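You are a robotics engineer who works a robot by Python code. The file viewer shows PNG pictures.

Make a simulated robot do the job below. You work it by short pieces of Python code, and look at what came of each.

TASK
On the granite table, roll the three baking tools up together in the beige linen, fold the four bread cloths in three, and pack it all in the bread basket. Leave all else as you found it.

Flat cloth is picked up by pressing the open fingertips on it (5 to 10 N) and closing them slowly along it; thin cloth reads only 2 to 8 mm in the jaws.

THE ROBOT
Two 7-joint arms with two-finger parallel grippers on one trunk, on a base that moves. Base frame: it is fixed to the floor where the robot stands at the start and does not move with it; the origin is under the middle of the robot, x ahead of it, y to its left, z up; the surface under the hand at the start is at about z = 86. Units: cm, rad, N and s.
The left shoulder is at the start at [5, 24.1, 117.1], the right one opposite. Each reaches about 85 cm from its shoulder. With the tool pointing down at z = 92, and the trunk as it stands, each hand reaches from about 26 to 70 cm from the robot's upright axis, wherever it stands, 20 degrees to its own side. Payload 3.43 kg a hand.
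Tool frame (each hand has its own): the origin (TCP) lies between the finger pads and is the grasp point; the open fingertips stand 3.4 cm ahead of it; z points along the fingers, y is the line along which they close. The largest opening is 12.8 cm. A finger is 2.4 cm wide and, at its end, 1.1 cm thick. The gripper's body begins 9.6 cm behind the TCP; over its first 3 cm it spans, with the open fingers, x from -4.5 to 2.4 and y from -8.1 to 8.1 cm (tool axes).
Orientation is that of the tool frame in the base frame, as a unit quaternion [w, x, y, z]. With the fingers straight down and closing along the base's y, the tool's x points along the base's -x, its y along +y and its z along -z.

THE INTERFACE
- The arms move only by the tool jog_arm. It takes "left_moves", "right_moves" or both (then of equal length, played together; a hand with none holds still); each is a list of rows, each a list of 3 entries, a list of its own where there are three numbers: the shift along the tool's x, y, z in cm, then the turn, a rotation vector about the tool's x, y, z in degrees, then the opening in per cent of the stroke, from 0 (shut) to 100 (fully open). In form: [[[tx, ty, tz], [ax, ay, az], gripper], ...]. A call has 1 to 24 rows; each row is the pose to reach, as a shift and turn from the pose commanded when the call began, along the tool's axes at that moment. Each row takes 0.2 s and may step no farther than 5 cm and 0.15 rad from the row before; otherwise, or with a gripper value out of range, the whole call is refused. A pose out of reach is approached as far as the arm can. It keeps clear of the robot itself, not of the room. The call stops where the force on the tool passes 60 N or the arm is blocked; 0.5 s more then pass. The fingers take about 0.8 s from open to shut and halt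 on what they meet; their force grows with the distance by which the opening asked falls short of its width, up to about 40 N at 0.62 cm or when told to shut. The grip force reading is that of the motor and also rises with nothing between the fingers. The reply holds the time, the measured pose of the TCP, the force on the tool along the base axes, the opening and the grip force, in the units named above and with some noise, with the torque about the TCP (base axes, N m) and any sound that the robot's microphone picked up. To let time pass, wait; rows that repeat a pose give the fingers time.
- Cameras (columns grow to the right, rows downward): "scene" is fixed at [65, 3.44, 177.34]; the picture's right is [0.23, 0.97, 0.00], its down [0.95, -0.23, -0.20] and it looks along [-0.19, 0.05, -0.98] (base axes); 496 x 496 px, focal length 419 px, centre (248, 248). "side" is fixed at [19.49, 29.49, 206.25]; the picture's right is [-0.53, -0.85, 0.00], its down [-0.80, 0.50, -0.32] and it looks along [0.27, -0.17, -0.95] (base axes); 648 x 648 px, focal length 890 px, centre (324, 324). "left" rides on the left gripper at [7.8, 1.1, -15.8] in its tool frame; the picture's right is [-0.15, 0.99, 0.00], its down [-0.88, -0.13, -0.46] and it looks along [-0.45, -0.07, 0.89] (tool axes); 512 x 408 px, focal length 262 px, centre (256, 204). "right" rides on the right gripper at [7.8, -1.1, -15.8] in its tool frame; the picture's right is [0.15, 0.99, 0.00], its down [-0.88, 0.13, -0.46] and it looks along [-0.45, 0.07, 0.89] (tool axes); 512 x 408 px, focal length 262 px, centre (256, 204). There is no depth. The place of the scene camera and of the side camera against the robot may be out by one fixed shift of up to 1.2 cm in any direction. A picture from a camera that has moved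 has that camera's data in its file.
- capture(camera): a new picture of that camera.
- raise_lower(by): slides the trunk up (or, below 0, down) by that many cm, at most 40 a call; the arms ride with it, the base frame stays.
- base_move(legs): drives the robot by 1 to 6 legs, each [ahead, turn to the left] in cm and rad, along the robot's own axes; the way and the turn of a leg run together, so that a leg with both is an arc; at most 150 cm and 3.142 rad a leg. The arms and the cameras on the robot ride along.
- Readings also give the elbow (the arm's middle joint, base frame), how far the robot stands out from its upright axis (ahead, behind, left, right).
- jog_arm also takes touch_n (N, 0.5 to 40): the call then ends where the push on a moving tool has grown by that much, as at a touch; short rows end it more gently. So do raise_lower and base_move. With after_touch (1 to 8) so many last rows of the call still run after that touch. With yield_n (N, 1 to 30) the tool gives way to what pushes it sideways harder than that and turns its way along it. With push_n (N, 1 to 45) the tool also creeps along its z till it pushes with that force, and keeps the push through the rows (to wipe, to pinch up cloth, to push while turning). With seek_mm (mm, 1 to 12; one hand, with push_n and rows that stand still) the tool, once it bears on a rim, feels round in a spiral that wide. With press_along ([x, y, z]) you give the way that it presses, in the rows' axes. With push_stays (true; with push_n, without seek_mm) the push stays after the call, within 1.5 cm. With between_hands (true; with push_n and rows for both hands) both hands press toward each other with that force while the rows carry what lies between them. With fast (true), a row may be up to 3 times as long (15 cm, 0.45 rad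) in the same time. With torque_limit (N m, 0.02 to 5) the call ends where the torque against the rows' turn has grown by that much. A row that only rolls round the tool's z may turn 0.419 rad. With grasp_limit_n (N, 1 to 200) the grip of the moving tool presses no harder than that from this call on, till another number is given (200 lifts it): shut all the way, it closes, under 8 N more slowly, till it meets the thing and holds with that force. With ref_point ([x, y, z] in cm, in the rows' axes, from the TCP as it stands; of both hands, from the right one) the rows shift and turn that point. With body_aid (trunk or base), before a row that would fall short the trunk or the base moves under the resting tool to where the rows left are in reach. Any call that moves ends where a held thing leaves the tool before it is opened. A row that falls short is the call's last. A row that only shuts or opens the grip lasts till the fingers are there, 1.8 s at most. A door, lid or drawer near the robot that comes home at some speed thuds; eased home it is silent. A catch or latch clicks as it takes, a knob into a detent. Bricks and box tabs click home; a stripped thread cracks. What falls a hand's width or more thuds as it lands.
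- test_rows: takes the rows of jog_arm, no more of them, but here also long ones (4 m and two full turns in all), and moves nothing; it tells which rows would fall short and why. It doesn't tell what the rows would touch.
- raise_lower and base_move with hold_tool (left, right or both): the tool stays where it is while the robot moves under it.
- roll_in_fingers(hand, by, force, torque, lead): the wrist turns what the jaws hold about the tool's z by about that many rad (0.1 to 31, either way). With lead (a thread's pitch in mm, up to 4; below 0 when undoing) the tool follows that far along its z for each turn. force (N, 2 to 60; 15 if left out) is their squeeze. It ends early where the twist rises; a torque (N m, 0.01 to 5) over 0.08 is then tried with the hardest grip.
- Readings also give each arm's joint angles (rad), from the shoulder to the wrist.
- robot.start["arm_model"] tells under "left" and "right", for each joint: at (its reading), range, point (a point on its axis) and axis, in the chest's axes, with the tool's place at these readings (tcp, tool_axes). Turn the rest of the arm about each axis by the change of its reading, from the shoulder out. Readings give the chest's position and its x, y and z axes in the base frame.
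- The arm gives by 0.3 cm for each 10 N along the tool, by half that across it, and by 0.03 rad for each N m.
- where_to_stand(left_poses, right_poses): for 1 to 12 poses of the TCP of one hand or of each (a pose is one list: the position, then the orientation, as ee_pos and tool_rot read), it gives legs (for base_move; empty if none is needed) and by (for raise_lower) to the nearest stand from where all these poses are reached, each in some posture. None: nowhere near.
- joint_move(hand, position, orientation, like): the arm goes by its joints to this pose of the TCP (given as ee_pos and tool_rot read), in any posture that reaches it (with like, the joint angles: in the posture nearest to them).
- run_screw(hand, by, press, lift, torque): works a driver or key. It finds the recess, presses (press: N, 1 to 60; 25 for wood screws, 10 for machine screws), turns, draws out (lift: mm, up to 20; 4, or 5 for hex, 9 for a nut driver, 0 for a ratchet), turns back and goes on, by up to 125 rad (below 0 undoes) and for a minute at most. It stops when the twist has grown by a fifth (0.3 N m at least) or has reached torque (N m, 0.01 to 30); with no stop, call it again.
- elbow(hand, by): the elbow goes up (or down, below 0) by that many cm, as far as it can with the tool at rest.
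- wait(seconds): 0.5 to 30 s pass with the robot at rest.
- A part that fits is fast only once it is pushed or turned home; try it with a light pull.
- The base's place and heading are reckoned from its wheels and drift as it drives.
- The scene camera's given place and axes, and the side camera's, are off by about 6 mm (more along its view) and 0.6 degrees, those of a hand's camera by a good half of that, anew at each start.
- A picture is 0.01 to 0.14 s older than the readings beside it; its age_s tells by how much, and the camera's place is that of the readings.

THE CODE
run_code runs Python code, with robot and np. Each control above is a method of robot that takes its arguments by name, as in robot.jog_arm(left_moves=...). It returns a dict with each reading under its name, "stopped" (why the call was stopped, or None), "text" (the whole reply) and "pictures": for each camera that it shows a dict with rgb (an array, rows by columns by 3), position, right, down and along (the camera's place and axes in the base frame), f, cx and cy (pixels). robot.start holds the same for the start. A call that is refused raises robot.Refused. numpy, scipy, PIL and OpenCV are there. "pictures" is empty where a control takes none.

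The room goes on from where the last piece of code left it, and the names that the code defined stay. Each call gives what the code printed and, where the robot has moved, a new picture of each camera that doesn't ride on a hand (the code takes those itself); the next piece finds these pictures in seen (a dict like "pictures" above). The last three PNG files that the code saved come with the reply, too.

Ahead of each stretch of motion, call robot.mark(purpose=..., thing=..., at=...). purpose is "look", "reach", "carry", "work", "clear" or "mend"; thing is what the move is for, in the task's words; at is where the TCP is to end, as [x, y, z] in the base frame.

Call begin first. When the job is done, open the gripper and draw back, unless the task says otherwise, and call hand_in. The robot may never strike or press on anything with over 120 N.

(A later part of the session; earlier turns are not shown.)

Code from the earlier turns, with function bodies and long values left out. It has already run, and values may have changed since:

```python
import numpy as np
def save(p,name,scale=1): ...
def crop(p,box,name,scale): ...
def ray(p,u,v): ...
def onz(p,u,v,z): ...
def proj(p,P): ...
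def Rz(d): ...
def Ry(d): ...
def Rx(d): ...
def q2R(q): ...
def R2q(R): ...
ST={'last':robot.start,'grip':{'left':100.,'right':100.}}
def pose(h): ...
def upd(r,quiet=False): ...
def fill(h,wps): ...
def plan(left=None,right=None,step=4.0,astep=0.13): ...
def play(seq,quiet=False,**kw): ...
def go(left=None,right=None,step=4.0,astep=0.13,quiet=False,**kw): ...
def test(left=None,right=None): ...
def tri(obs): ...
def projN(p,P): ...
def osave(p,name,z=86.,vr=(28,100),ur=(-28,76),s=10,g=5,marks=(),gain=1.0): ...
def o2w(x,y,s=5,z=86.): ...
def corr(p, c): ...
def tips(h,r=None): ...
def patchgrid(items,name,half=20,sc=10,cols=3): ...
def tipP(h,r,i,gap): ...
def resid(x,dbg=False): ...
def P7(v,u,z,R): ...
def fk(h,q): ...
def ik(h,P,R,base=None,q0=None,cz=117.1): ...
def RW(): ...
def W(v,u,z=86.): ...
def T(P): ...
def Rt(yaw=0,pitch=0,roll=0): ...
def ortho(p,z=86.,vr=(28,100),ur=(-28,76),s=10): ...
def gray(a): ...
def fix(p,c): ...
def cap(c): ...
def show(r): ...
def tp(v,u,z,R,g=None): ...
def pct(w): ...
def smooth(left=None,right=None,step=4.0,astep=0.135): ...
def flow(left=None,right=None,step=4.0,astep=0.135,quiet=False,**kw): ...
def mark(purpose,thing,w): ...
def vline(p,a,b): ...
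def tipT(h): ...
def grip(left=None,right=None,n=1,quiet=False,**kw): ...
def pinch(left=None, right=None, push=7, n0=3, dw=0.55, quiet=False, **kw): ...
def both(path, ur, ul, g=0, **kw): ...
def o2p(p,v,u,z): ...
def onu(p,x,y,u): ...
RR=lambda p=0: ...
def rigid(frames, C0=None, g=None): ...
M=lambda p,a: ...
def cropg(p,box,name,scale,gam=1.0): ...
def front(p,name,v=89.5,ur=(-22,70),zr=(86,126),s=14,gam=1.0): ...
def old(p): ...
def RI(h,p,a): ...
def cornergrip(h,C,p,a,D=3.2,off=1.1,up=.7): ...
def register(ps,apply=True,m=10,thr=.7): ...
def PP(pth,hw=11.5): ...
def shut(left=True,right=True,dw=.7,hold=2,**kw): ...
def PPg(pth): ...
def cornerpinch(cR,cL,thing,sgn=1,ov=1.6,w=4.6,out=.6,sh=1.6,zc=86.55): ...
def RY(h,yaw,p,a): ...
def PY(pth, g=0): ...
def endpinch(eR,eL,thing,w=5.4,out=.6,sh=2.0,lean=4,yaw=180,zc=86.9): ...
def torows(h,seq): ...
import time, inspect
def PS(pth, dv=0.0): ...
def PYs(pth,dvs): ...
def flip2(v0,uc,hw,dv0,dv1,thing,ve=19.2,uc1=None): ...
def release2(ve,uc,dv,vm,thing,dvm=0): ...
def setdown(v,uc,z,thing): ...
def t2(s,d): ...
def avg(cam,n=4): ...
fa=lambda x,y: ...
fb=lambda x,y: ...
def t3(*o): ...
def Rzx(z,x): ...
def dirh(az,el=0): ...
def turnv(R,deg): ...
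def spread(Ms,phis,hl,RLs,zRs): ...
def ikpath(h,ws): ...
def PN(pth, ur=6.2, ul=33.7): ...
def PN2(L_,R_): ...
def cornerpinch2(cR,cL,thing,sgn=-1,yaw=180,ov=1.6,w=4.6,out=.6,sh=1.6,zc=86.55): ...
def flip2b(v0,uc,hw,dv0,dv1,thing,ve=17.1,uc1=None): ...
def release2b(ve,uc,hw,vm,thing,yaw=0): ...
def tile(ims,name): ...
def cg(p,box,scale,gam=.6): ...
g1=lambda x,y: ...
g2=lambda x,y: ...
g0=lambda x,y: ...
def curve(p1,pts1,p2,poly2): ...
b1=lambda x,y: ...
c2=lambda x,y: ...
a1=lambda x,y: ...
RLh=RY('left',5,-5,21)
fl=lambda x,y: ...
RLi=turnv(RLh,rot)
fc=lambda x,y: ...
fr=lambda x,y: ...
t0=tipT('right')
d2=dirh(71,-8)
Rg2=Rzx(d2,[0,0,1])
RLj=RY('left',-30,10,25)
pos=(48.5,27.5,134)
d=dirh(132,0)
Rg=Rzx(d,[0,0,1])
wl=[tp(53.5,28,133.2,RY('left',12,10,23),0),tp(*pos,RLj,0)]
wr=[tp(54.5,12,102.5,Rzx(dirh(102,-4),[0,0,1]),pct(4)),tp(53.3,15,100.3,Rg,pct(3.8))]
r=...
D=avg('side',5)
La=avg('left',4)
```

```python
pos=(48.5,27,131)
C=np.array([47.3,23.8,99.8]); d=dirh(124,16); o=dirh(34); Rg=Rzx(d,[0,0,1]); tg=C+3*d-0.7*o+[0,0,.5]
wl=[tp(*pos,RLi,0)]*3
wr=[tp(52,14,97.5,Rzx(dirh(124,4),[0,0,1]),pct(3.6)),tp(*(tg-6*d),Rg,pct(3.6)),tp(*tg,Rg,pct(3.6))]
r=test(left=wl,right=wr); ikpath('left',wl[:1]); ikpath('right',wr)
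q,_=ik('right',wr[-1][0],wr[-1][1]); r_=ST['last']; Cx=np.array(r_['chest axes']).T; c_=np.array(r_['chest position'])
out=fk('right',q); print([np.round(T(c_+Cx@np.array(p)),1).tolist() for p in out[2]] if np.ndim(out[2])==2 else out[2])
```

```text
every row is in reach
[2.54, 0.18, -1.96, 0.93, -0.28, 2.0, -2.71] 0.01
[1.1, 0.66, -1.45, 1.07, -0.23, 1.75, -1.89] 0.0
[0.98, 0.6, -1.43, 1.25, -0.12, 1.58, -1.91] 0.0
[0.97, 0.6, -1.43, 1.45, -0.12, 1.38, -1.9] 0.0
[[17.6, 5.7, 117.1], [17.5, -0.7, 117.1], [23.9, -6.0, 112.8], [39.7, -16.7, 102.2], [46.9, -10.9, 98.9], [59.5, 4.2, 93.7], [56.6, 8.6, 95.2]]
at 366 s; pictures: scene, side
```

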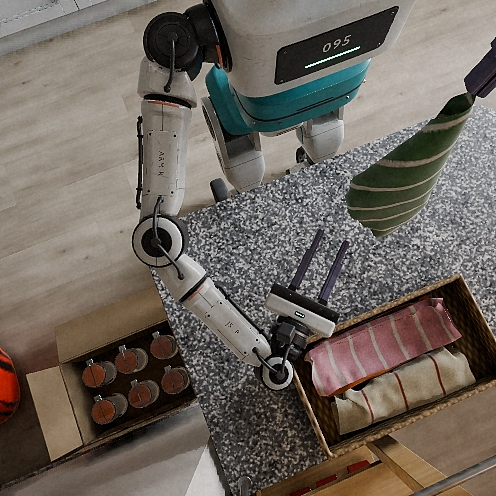

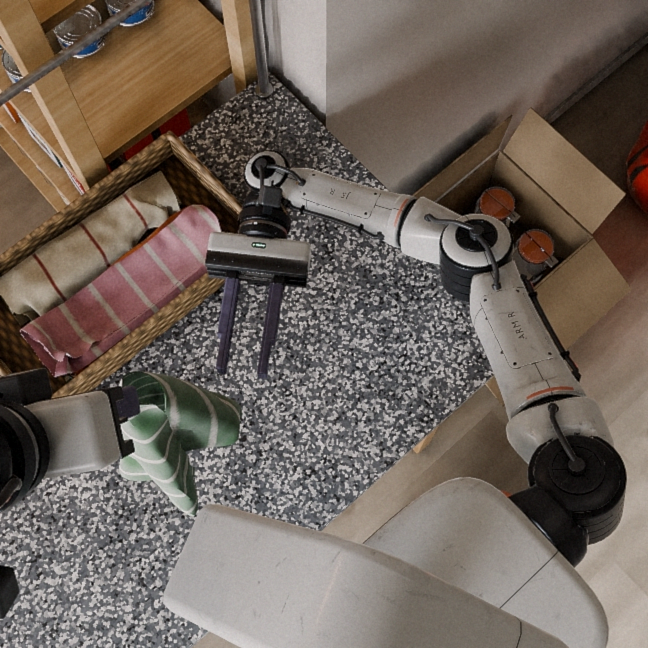

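```python
wl=[tp(*pos,RLi,0)]; wr=[tp(52,14.5,97.8,Rzx(dirh(124,4),[0,0,1]),pct(3.6))]
mark('mend','green bread cloth',wr[-1]); r=flow(left=wl,right=wr,step=1.2,astep=.08,quiet=True)
r=upd(robot.wait(seconds=2.5)); time.sleep(2)
La=avg('left',2); Ra=avg('right',3); S=avg('scene',3); D=avg('side',2)
save(Ra,'Ra.png',2); cropg(S,(290,90,486,290),'c.png',5,.6); cg(D,(100,355,280,535),5,.8).save('a.png')
```

```text
t=370.4 stopped=None chest=[ 12.6  23.4 117.1]
 left: vuz=[ 49.43  27.81 134.15] tip=[ 48.51  26.98 130.98] z=[-0.27 -0.24 -0.93] y=[ 0.44  0.83 -0.34] F=[-0.  -0.2  2.8] w=0.14 gf=40.0 j=[2.5, 0.19, -1.87, 0.93, -0.34, 2.01, -2.67] el=[ 37.  51. 142.]
 right: vuz=[53.89 11.68 97.55] tip=[52.01 14.5  97.8 ] z=[-0.55  0.83  0.07] y=[ 0.83  0.56 -0.01] F=[ 1.7 -0.1 -2.8] w=3.6 gf=0.1 j=[1.12, 0.66, -1.48, 1.09, -0.21, 1.73, -1.89] el=[ 41. -18. 106.]
at 371 s; pictures: scene, side, Ra.png, c.png, a.png
```

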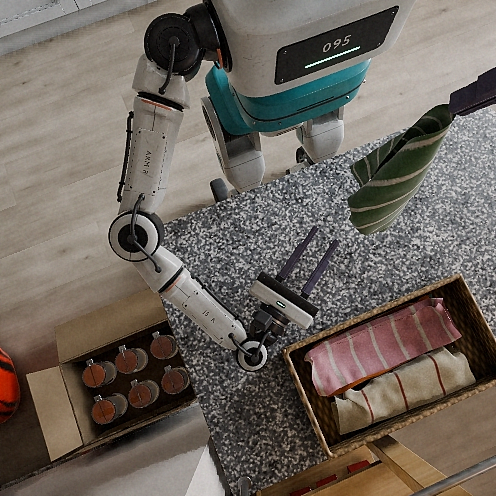

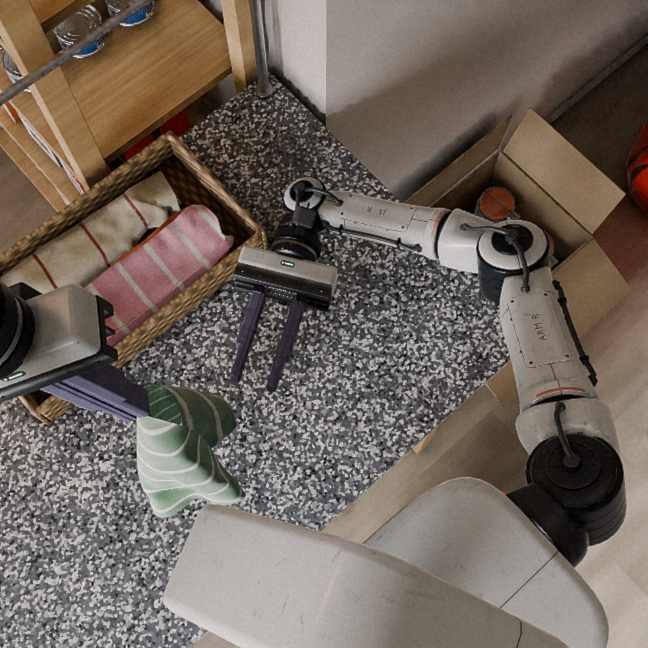

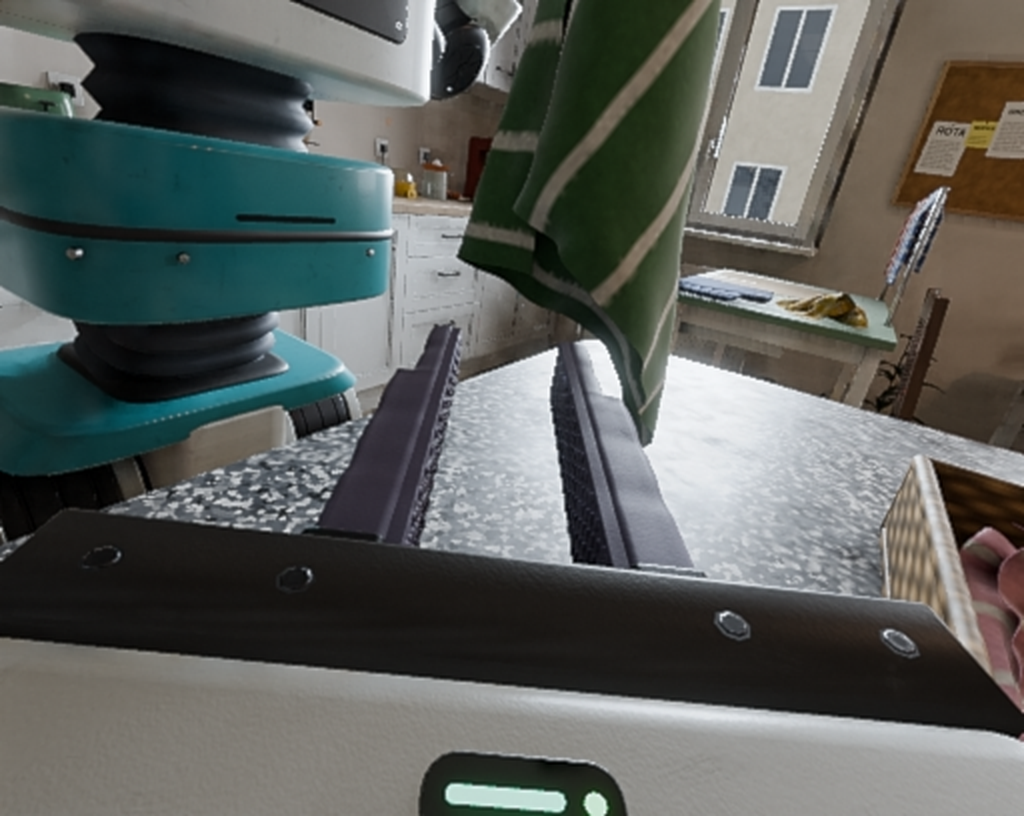

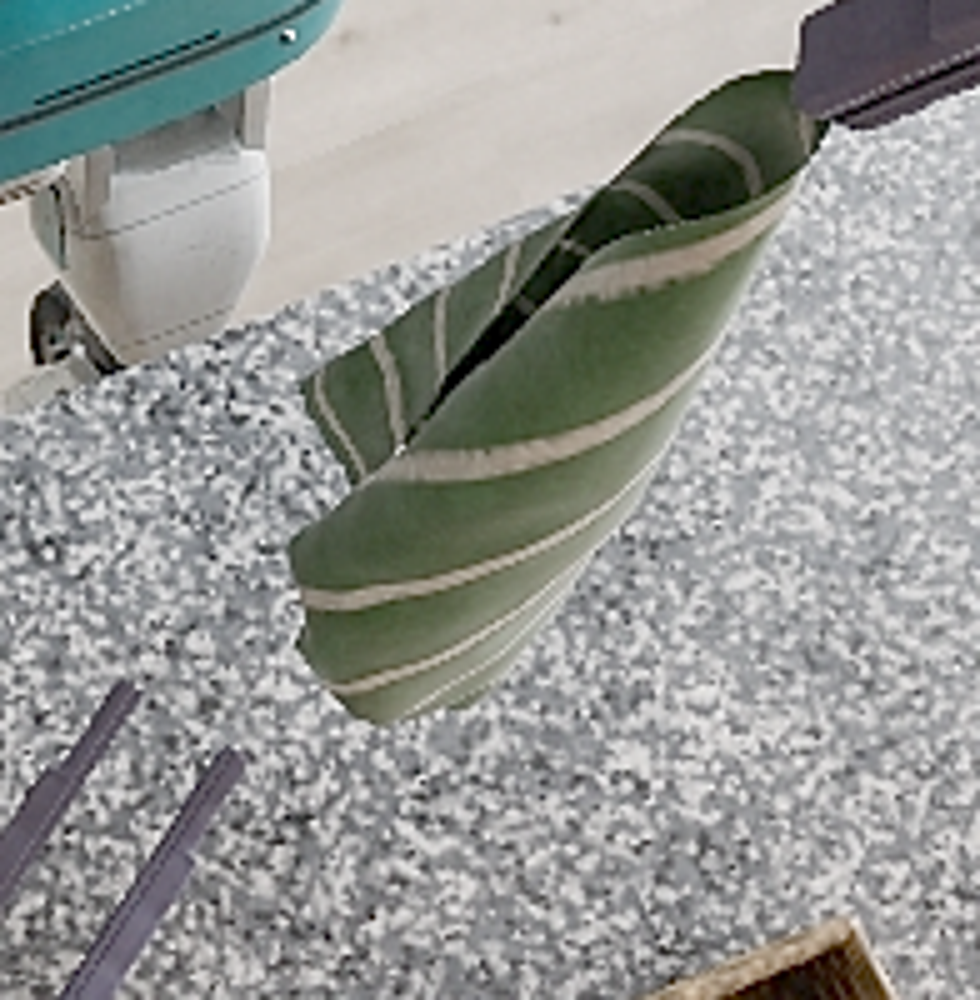

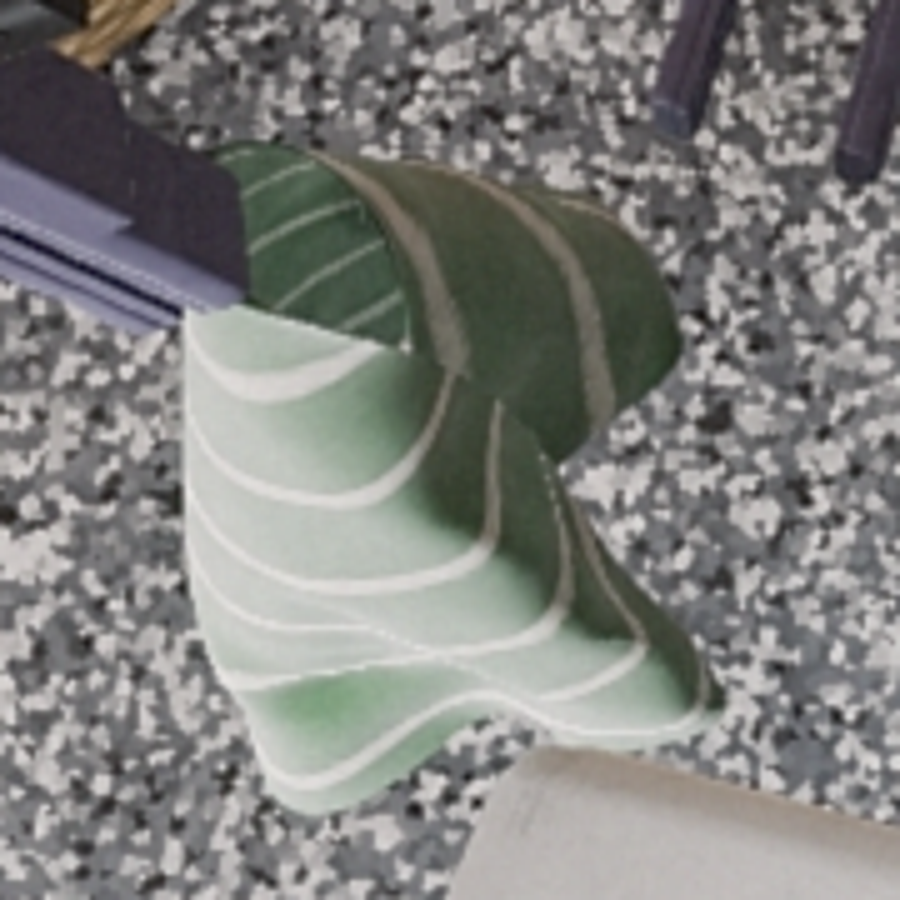

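```python
fc=lambda x,y:(S,290+x/5,90+y/5); fr=lambda x,y:(Ra,x/2,y/2); fd=lambda x,y:(D,100+x/5,355+y/5)
print('pred',proj(Ra,W(47.3,23.8,99.8))*2,(proj(S,W(47.3,23.8,99.8))-[290,90])*5)
print('lobe hem',t3(fr(457,257),fc(300,388),fd(725,712)))
print('C1 stripe2 end',t3(fr(537,230),fd(600,425)))
print('C1 stripe3 end',t3(fr(598,303),fc(302,600)))
print('edge kink',t3(fr(560,262),fc(288,550),fd(683,345)),t3(fr(560,262),fc(288,550)))
print('C2 stripe1',t3(fr(533,241),fc(365,478)))
cg(Ra,(220,70,340,225),8,.5).save('a.png')
```

```text
pred [534.90130499 275.44719726] [361.682746  511.8800281]
lobe hem (array([41.5, 24. , 99.6]), [[-0.2, 1.0], [0.5, -1.0], [0.1, -1.6]])
C1 stripe2 end (array([ 48. ,  22.1, 102.3]), [[0.6, -0.0], [0.5, 0.2]])
C1 stripe3 end (array([51. , 20.7, 99.7]), [[-15.2, -3.5], [5.6, 5.4]])
edge kink (array([ 49. ,  20. , 101.3]), [[-15.8, -3.9], [2.4, 4.6], [-6.1, 0.6]]) (array([ 49. ,  20.5, 101.2]), [[-12.4, -2.4], [5.0, 4.1]])
C2 stripe1 (array([ 46.6,  23.9, 101.6]), [[-1.3, -0.2], [0.6, 0.4]])
at 371 s; pictures: a.png
```

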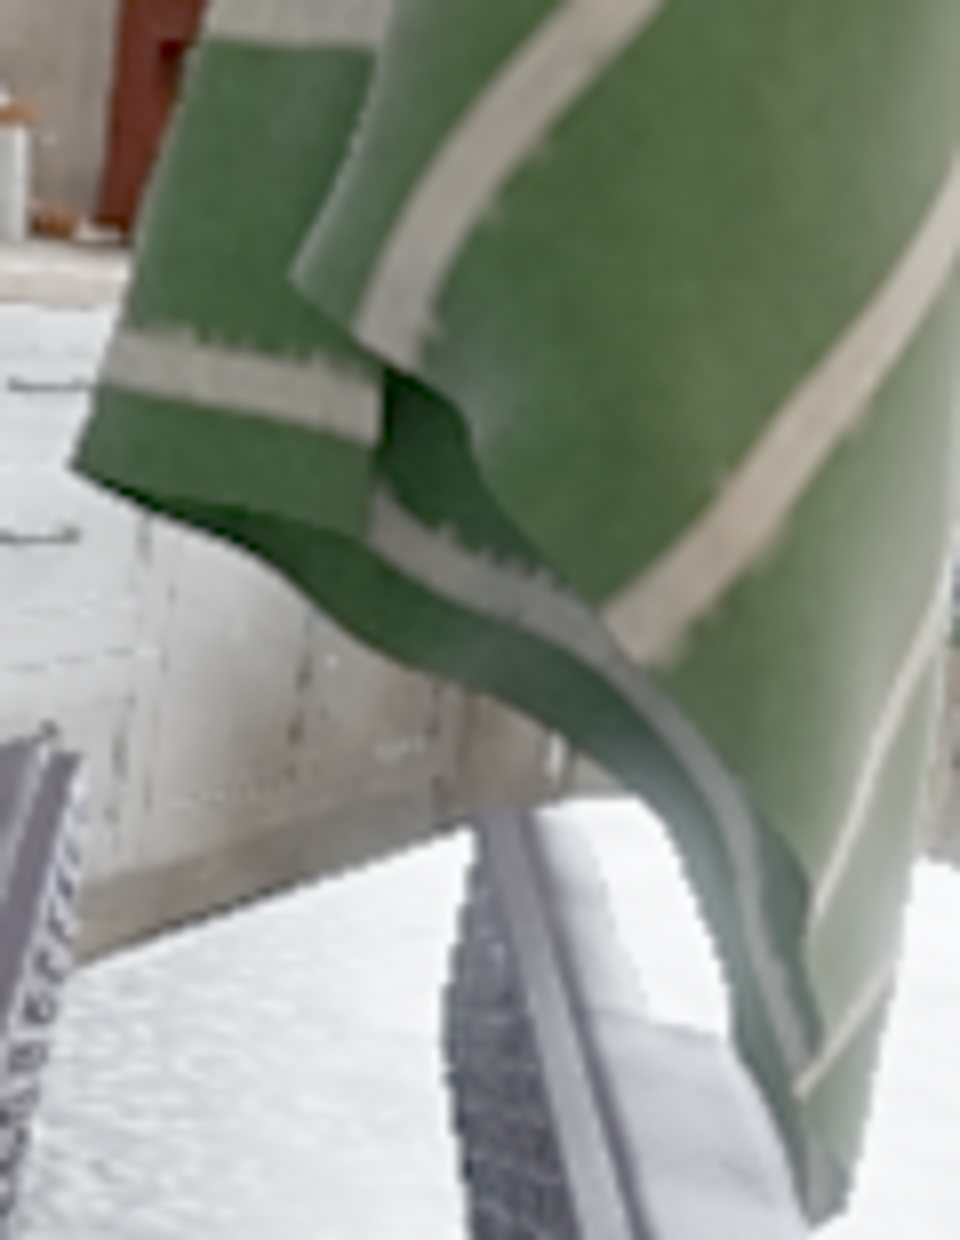

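```python
fa=lambda x,y:(Ra,220+x/8,70+y/8)
for nm,ra in [('sA',(385,355)),('sB',(630,640)),('sC',(810,935)),('sD',(797,1090))]:
    for sc in [(395,462),(302,600),(332,690),(405,722)]:
        x,res=t3(fa(*ra),fc(*sc)); 
        if np.abs(res).max()<6: print(nm,sc,x,res)
print('kink0',t3(fa(292,275),fc(288,550)))
print((proj(S,W(48,22.1,102.3))-[290,90])*5)
print('corner',[np.round(T(onz(Ra,220+368/8,70+543/8,z)),1).tolist() for z in (99.6,99.8,100)])
```

```text
sA (395, 462) [ 46.4  24.8 102.2] [[0.8, 0.1], [-0.4, -0.3]]
sA (302, 600) [ 50.   19.  102.6] [[2.6, 0.4], [-1.0, -0.7]]
sB (332, 690) [ 53.2  19.5 100.1] [[1.7, 0.3], [-0.6, -0.5]]
sC (405, 722) [55.  22.9 96.5] [[1.5, 0.3], [-0.5, -0.6]]
sD (405, 722) [54.9 23.8 94.1] [[-0.3, -0.1], [0.1, 0.1]]
kink0 (array([ 48.3,  19.3, 103.2]), [[0.8, 0.1], [-0.3, -0.2]])
[346.08072022 522.08619753]
corner [[46.6, 24.7, 99.6], [47.3, 23.5, 99.8], [48.0, 22.3, 100.0]]
at 371 s; pictures: none, as the robot has not moved
```

```python
C=np.array([47.2,23.7,99.75]); d=dirh(120,14); o=dirh(30); Rg=Rzx(d,[0,0,1]); tg=C+2.9*d-0.7*o+[0,0,.25]
wr=[tp(*(tg-7*d-[0,0,.7]),Rzx(dirh(121,10),[0,0,1]),pct(3.6)),tp(*(tg-3.5*d-[0,0,.4]),Rg,pct(3.6)),tp(*tg,Rg,pct(3.6))]
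r=test(right=wr)
if 'every row' in r['text']:
    mark('reach','green bread cloth',wr[-1]); r=flow(right=wr,step=[1.8,1.5,1.0],astep=.08)
    Ra=avg('right',2); S=cap('scene')
    save(Ra,'Ra.png',2); cg(Ra,(200,100,320,230),8,.5).save('a.png'); cropg(S,(290,90,486,290),'c.png',5,.6)
```

```text
every row is in reach
t=373.2 stopped=None chest=[ 12.6  23.4 117.1]
 left: vuz=[ 49.43  27.81 134.15] tip=[ 48.51  26.98 130.98] z=[-0.27 -0.24 -0.93] y=[ 0.44  0.83 -0.34] F=[ 0.3 -0.2  2.8] w=0.14 gf=40.2 j=[2.5, 0.19, -1.87, 0.93, -0.34, 2.01, -2.67] el=[ 37.  51. 142.]
 right: vuz=[46.81 22.94 99.89] tip=[ 45.14  25.79 100.69] z=[-0.49  0.84  0.24] y=[ 0.86  0.5  -0.  ] F=[ 1.6 -0.1 -2.6] w=3.6 gf=0.0 j=[0.97, 0.66, -1.44, 1.52, -0.13, 1.29, -1.92] el=[ 39. -18. 103.]
  >> right joints allow a turn about the tool's z of: [5.585, -1.745]
at 373 s; pictures: scene, side, Ra.png, a.png, c.png
```

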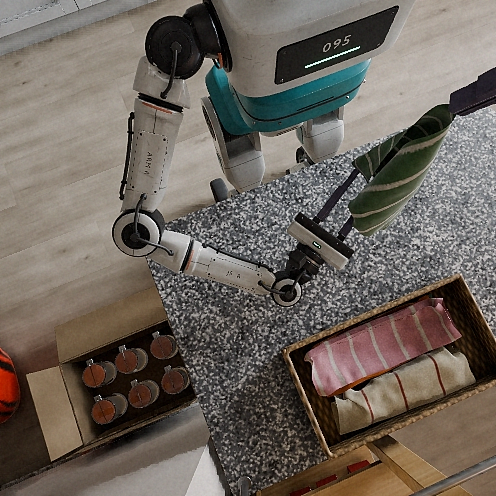

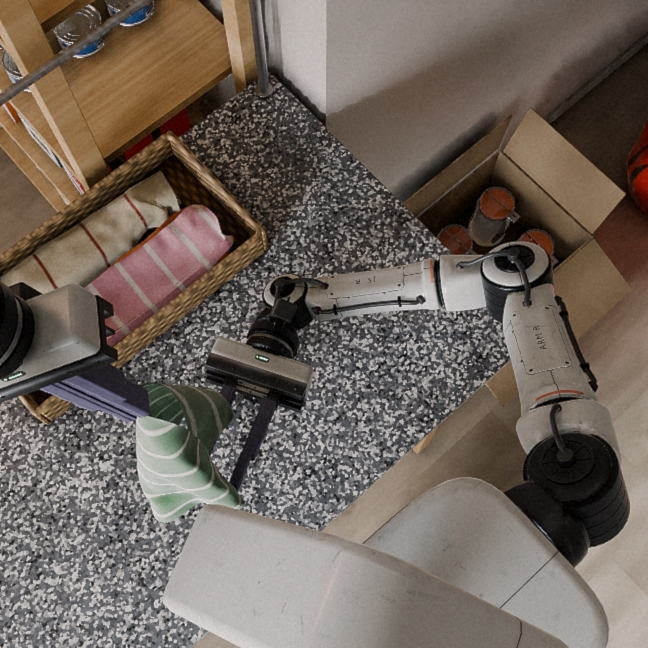

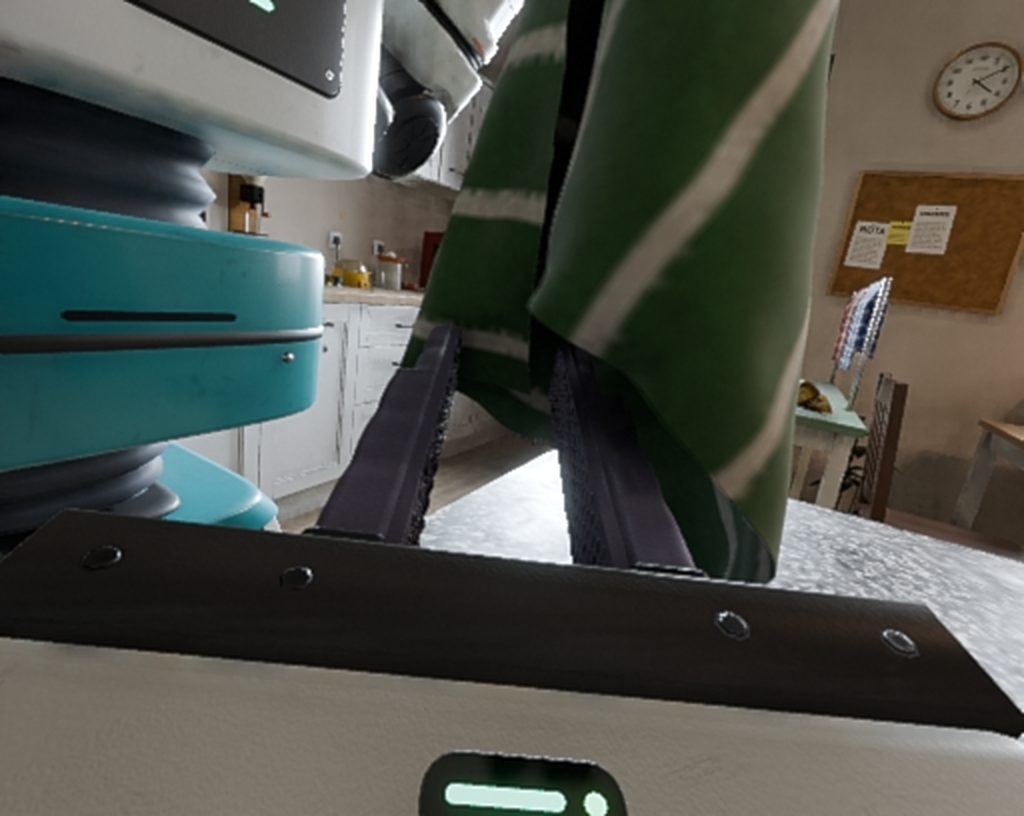

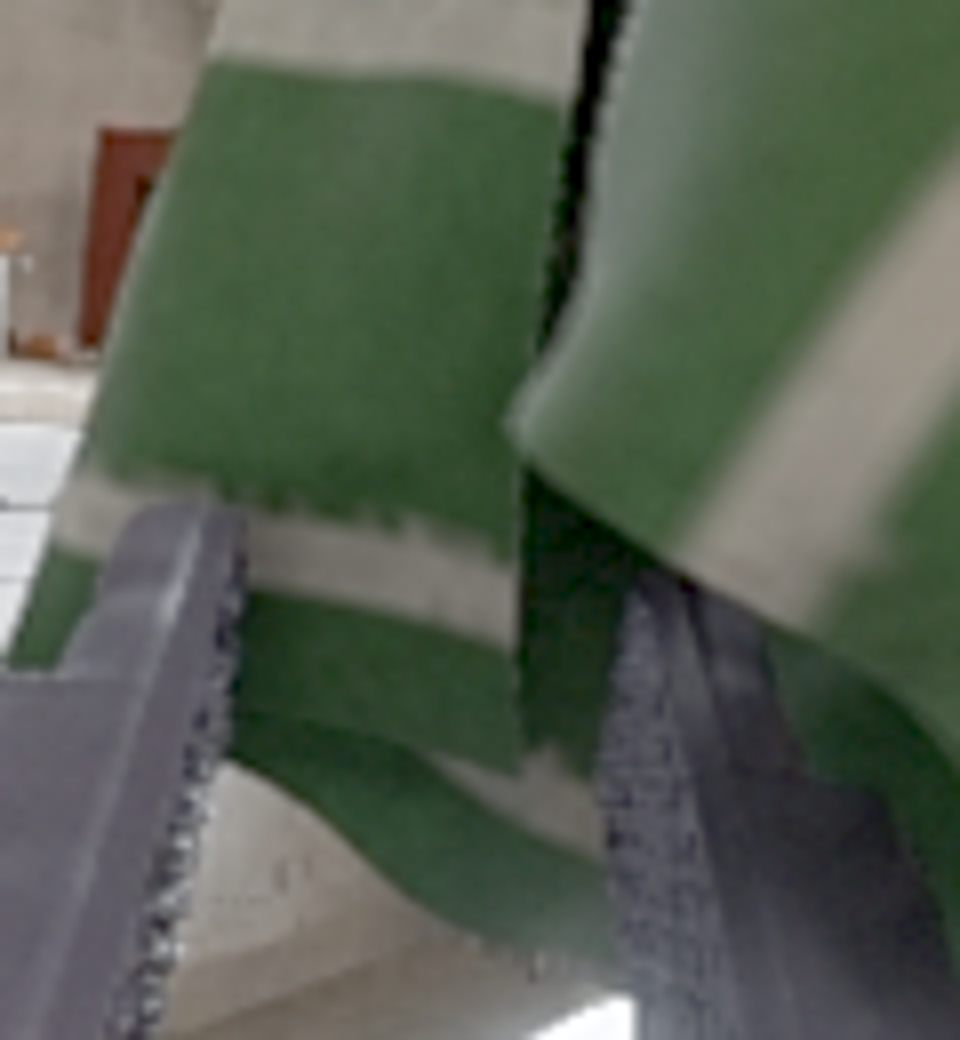

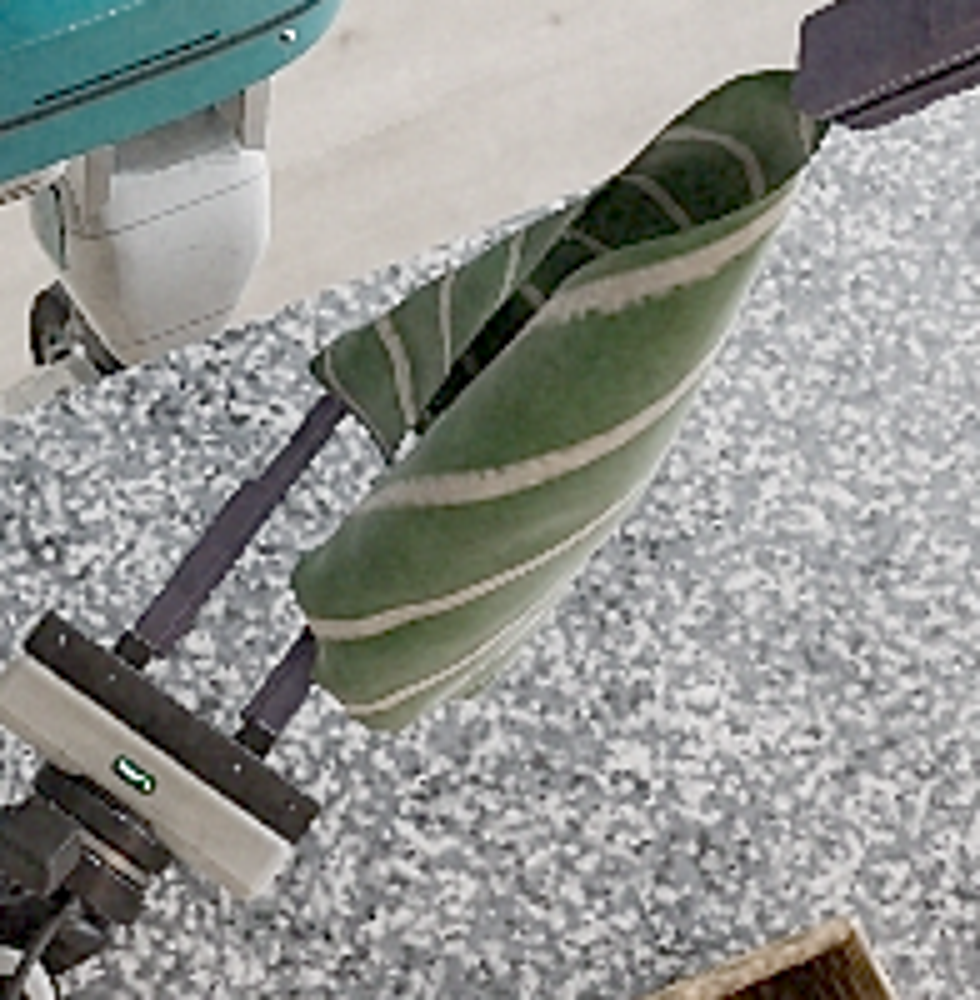

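```python
S=avg('scene',4); fc=lambda x,y:(S,290+x/5,90+y/5); fa=lambda x,y:(Ra,200+x/8,100+y/8)
p_,R_=pose('right'); tool=lambda X:np.round(R_.T@(W(*X)-p_)-[0,0,3.4],2)
for nm,a,b in [('stripe1 end',(517,605),(392,452)),('stripe2 end',(568,55),(413,428)),('lobe',(5,668),(310,368))]:
    x,res=t3(fa(*a),fc(*b)); print(nm,x,res,tool(x))
for z in (99.7,99.9,100.1): x=T(onz(Ra,265,196.5,z)); print(z,np.round(x,1),tool(x))
cg(S,(335,150,395,215),14,.55).save('a.png')
```

```text
stripe1 end [ 46.1  25.3 101.4] [[-2.0, -0.4], [0.6, 0.5]] [ 0.9   0.58 -0.72]
stripe2 end [ 46.5  24.4 106.1] [[1.0, 0.2], [-0.3, -0.2]] [ 5.7   0.47 -0.56]
lobe [41.1 24.4 99.9] [[0.5, 0.0], [-0.2, -0.1]] [-0.97 -4.19  0.62]
99.7 [46.1 26.3 99.7] [-0.94  1.05 -0.32]
99.9 [46.5 25.3 99.9] [-0.51  0.95 -1.25]
100.1 [ 46.9  24.4 100.1] [-0.08  0.85 -2.18]
at 373 s; pictures: a.png
```

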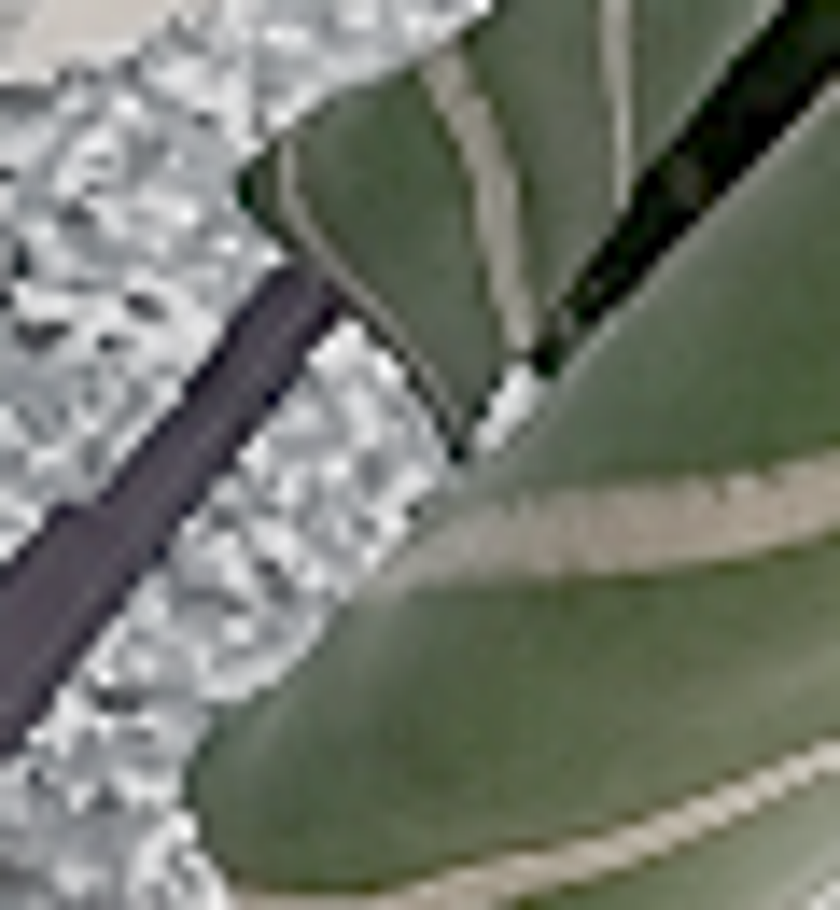

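```python
def hook(t0,az0,steps):
    N=t0-1.8*dirh(az0-90); out=[]
    for gap,th,el,adv in steps:
        dd=dirh(az0+th,el); out.append(tp(*(N+gap/2*dirh(az0+th-90)+adv*dd),Rzx(dd,[0,0,1]),pct(gap)))
    return out
steps=[(3.5,6,16,0),(3.2,13,18,0),(2.7,19,20,.1),(2.1,23,20,.2),(1.4,25,20,.3),(.7,25,20,.4),(0,25,20,.4)]
r=test(right=hook(tipT('right'),120,steps))
if 'every row' in r['text']:
    robot.mark(purpose='reach',thing='green bread cloth',at=[round(float(c),1) for c in pose('right')[0]+[0,0,6]])
    r=upd(robot.raise_lower(by=6)); time.sleep(2)
    Ra=avg('right',2); S=avg('scene',2); cg(Ra,(200,100,320,230),8,.5).save('a.png'); cropg(S,(290,70,496,270),'c.png',5,.6)
```

```text
every row is in reach
t=374.8 stopped=None chest=[ 12.7  23.4 122.9]
 left: vuz=[ 49.43  27.79 139.93] tip=[ 48.5   26.95 136.77] z=[-0.27 -0.24 -0.93] y=[ 0.44  0.83 -0.35] F=[ 1.2 -0.5  2.7] w=0.14 gf=39.6 j=[2.5, 0.19, -1.87, 0.94, -0.34, 2.01, -2.67] el=[ 36.  51. 147.]
 right: vuz=[ 46.87  22.91 105.73] tip=[ 45.21  25.77 106.54] z=[-0.49  0.84  0.24] y=[0.86 0.5  0.  ] F=[ 2.  -0.5 -3.1] w=3.6 gf=0.1 j=[0.98, 0.66, -1.44, 1.52, -0.13, 1.29, -1.92] el=[ 39. -18. 109.]
at 375 s; pictures: scene, side, a.png, c.png
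```

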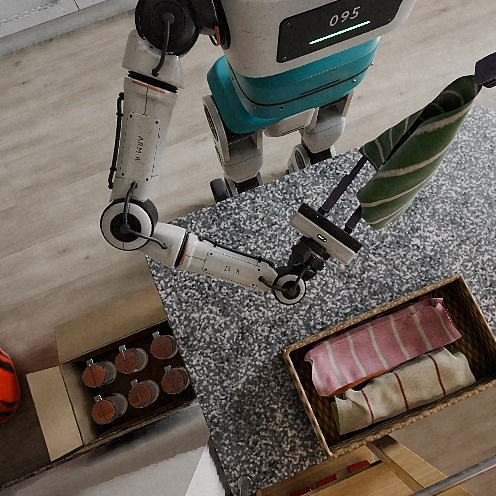

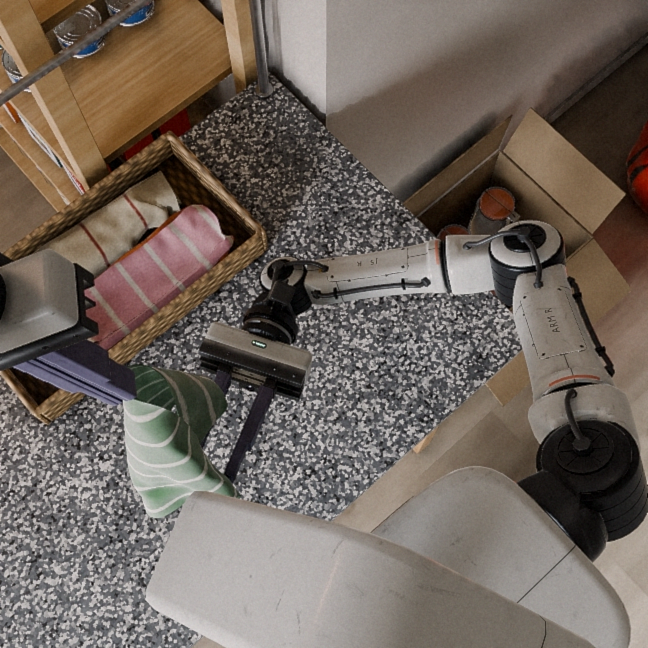

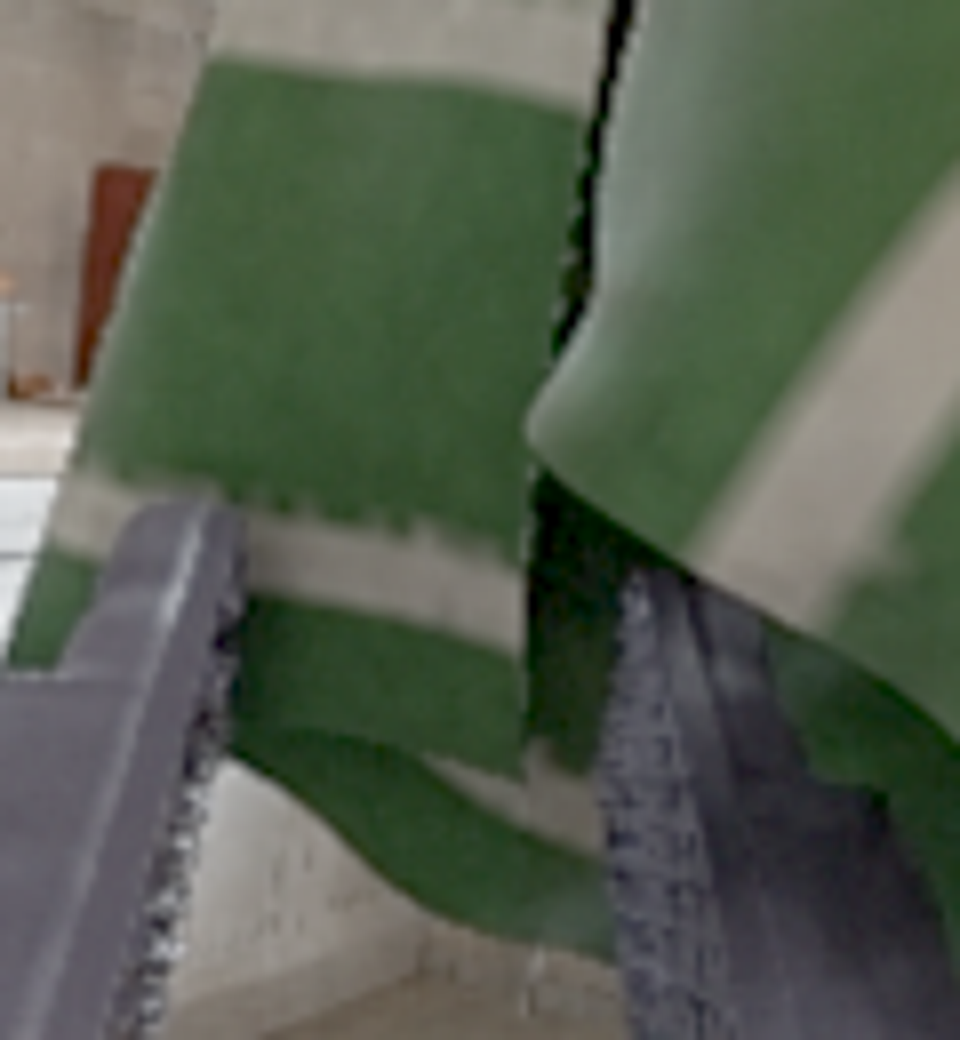

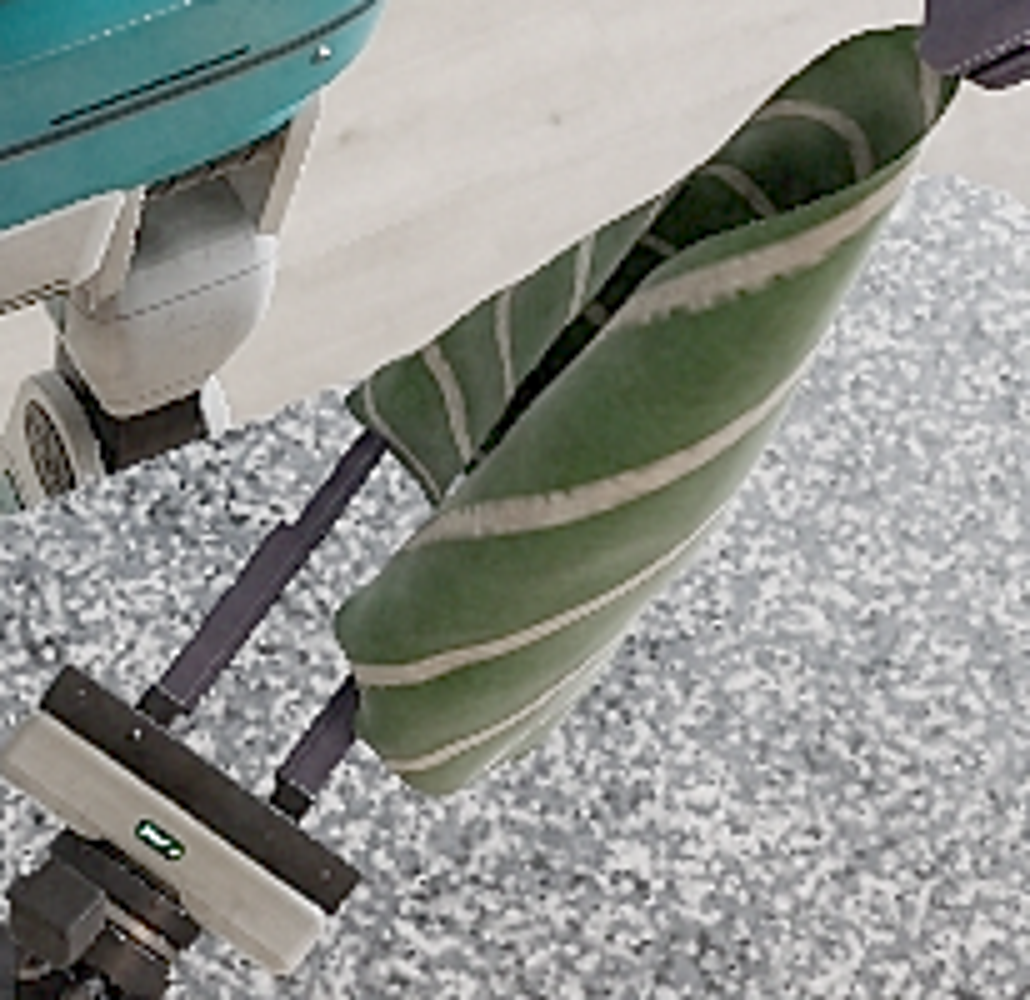

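```python
steps=[(3.3,3,15,0),(3.1,7,16,0),(2.9,11,18,0),(2.6,15,19,.05),(2.3,19,20,.1),(1.9,22,20,.15),(1.5,24,20,.2),(1.0,25,20,.3),(.5,25,20,.35),(0,25,20,.4),(0,25,20,.4)]
wr=hook(tipT('right'),120,steps)
mark('work','green bread cloth',wr[-1]); r=play(dict(right=wr))
Ra=avg('right',2); S=avg('scene',2); save(Ra,'Ra.png',2); cropg(S,(290,70,496,270),'c.png',5,.6)
```

```text
t=377.5 stopped=None chest=[ 12.6  23.4 123. ]
 left: vuz=[ 49.41  27.78 140.03] tip=[ 48.49  26.95 136.86] z=[-0.27 -0.24 -0.93] y=[ 0.44  0.83 -0.34] F=[ 1.2 -0.7  1.6] w=0.14 gf=40.1 j=[2.5, 0.19, -1.87, 0.93, -0.34, 2.01, -2.67] el=[ 37.  51. 147.]
 right: vuz=[ 45.93  23.24 105.55] tip=[ 43.32  25.07 106.73] z=[-0.77  0.54  0.35] y=[0.57 0.82 0.  ] F=[ 3.  -1.1 -1.1] w=0.17 gf=23.1 j=[1.03, 0.32, -1.51, 1.09, -0.11, 1.81, -1.84] el=[ 43.  -9. 108.]
  >> right joints allow a turn about the tool's z of: [5.411, -1.571]
at 378 s; pictures: scene, side, Ra.png, c.png
```

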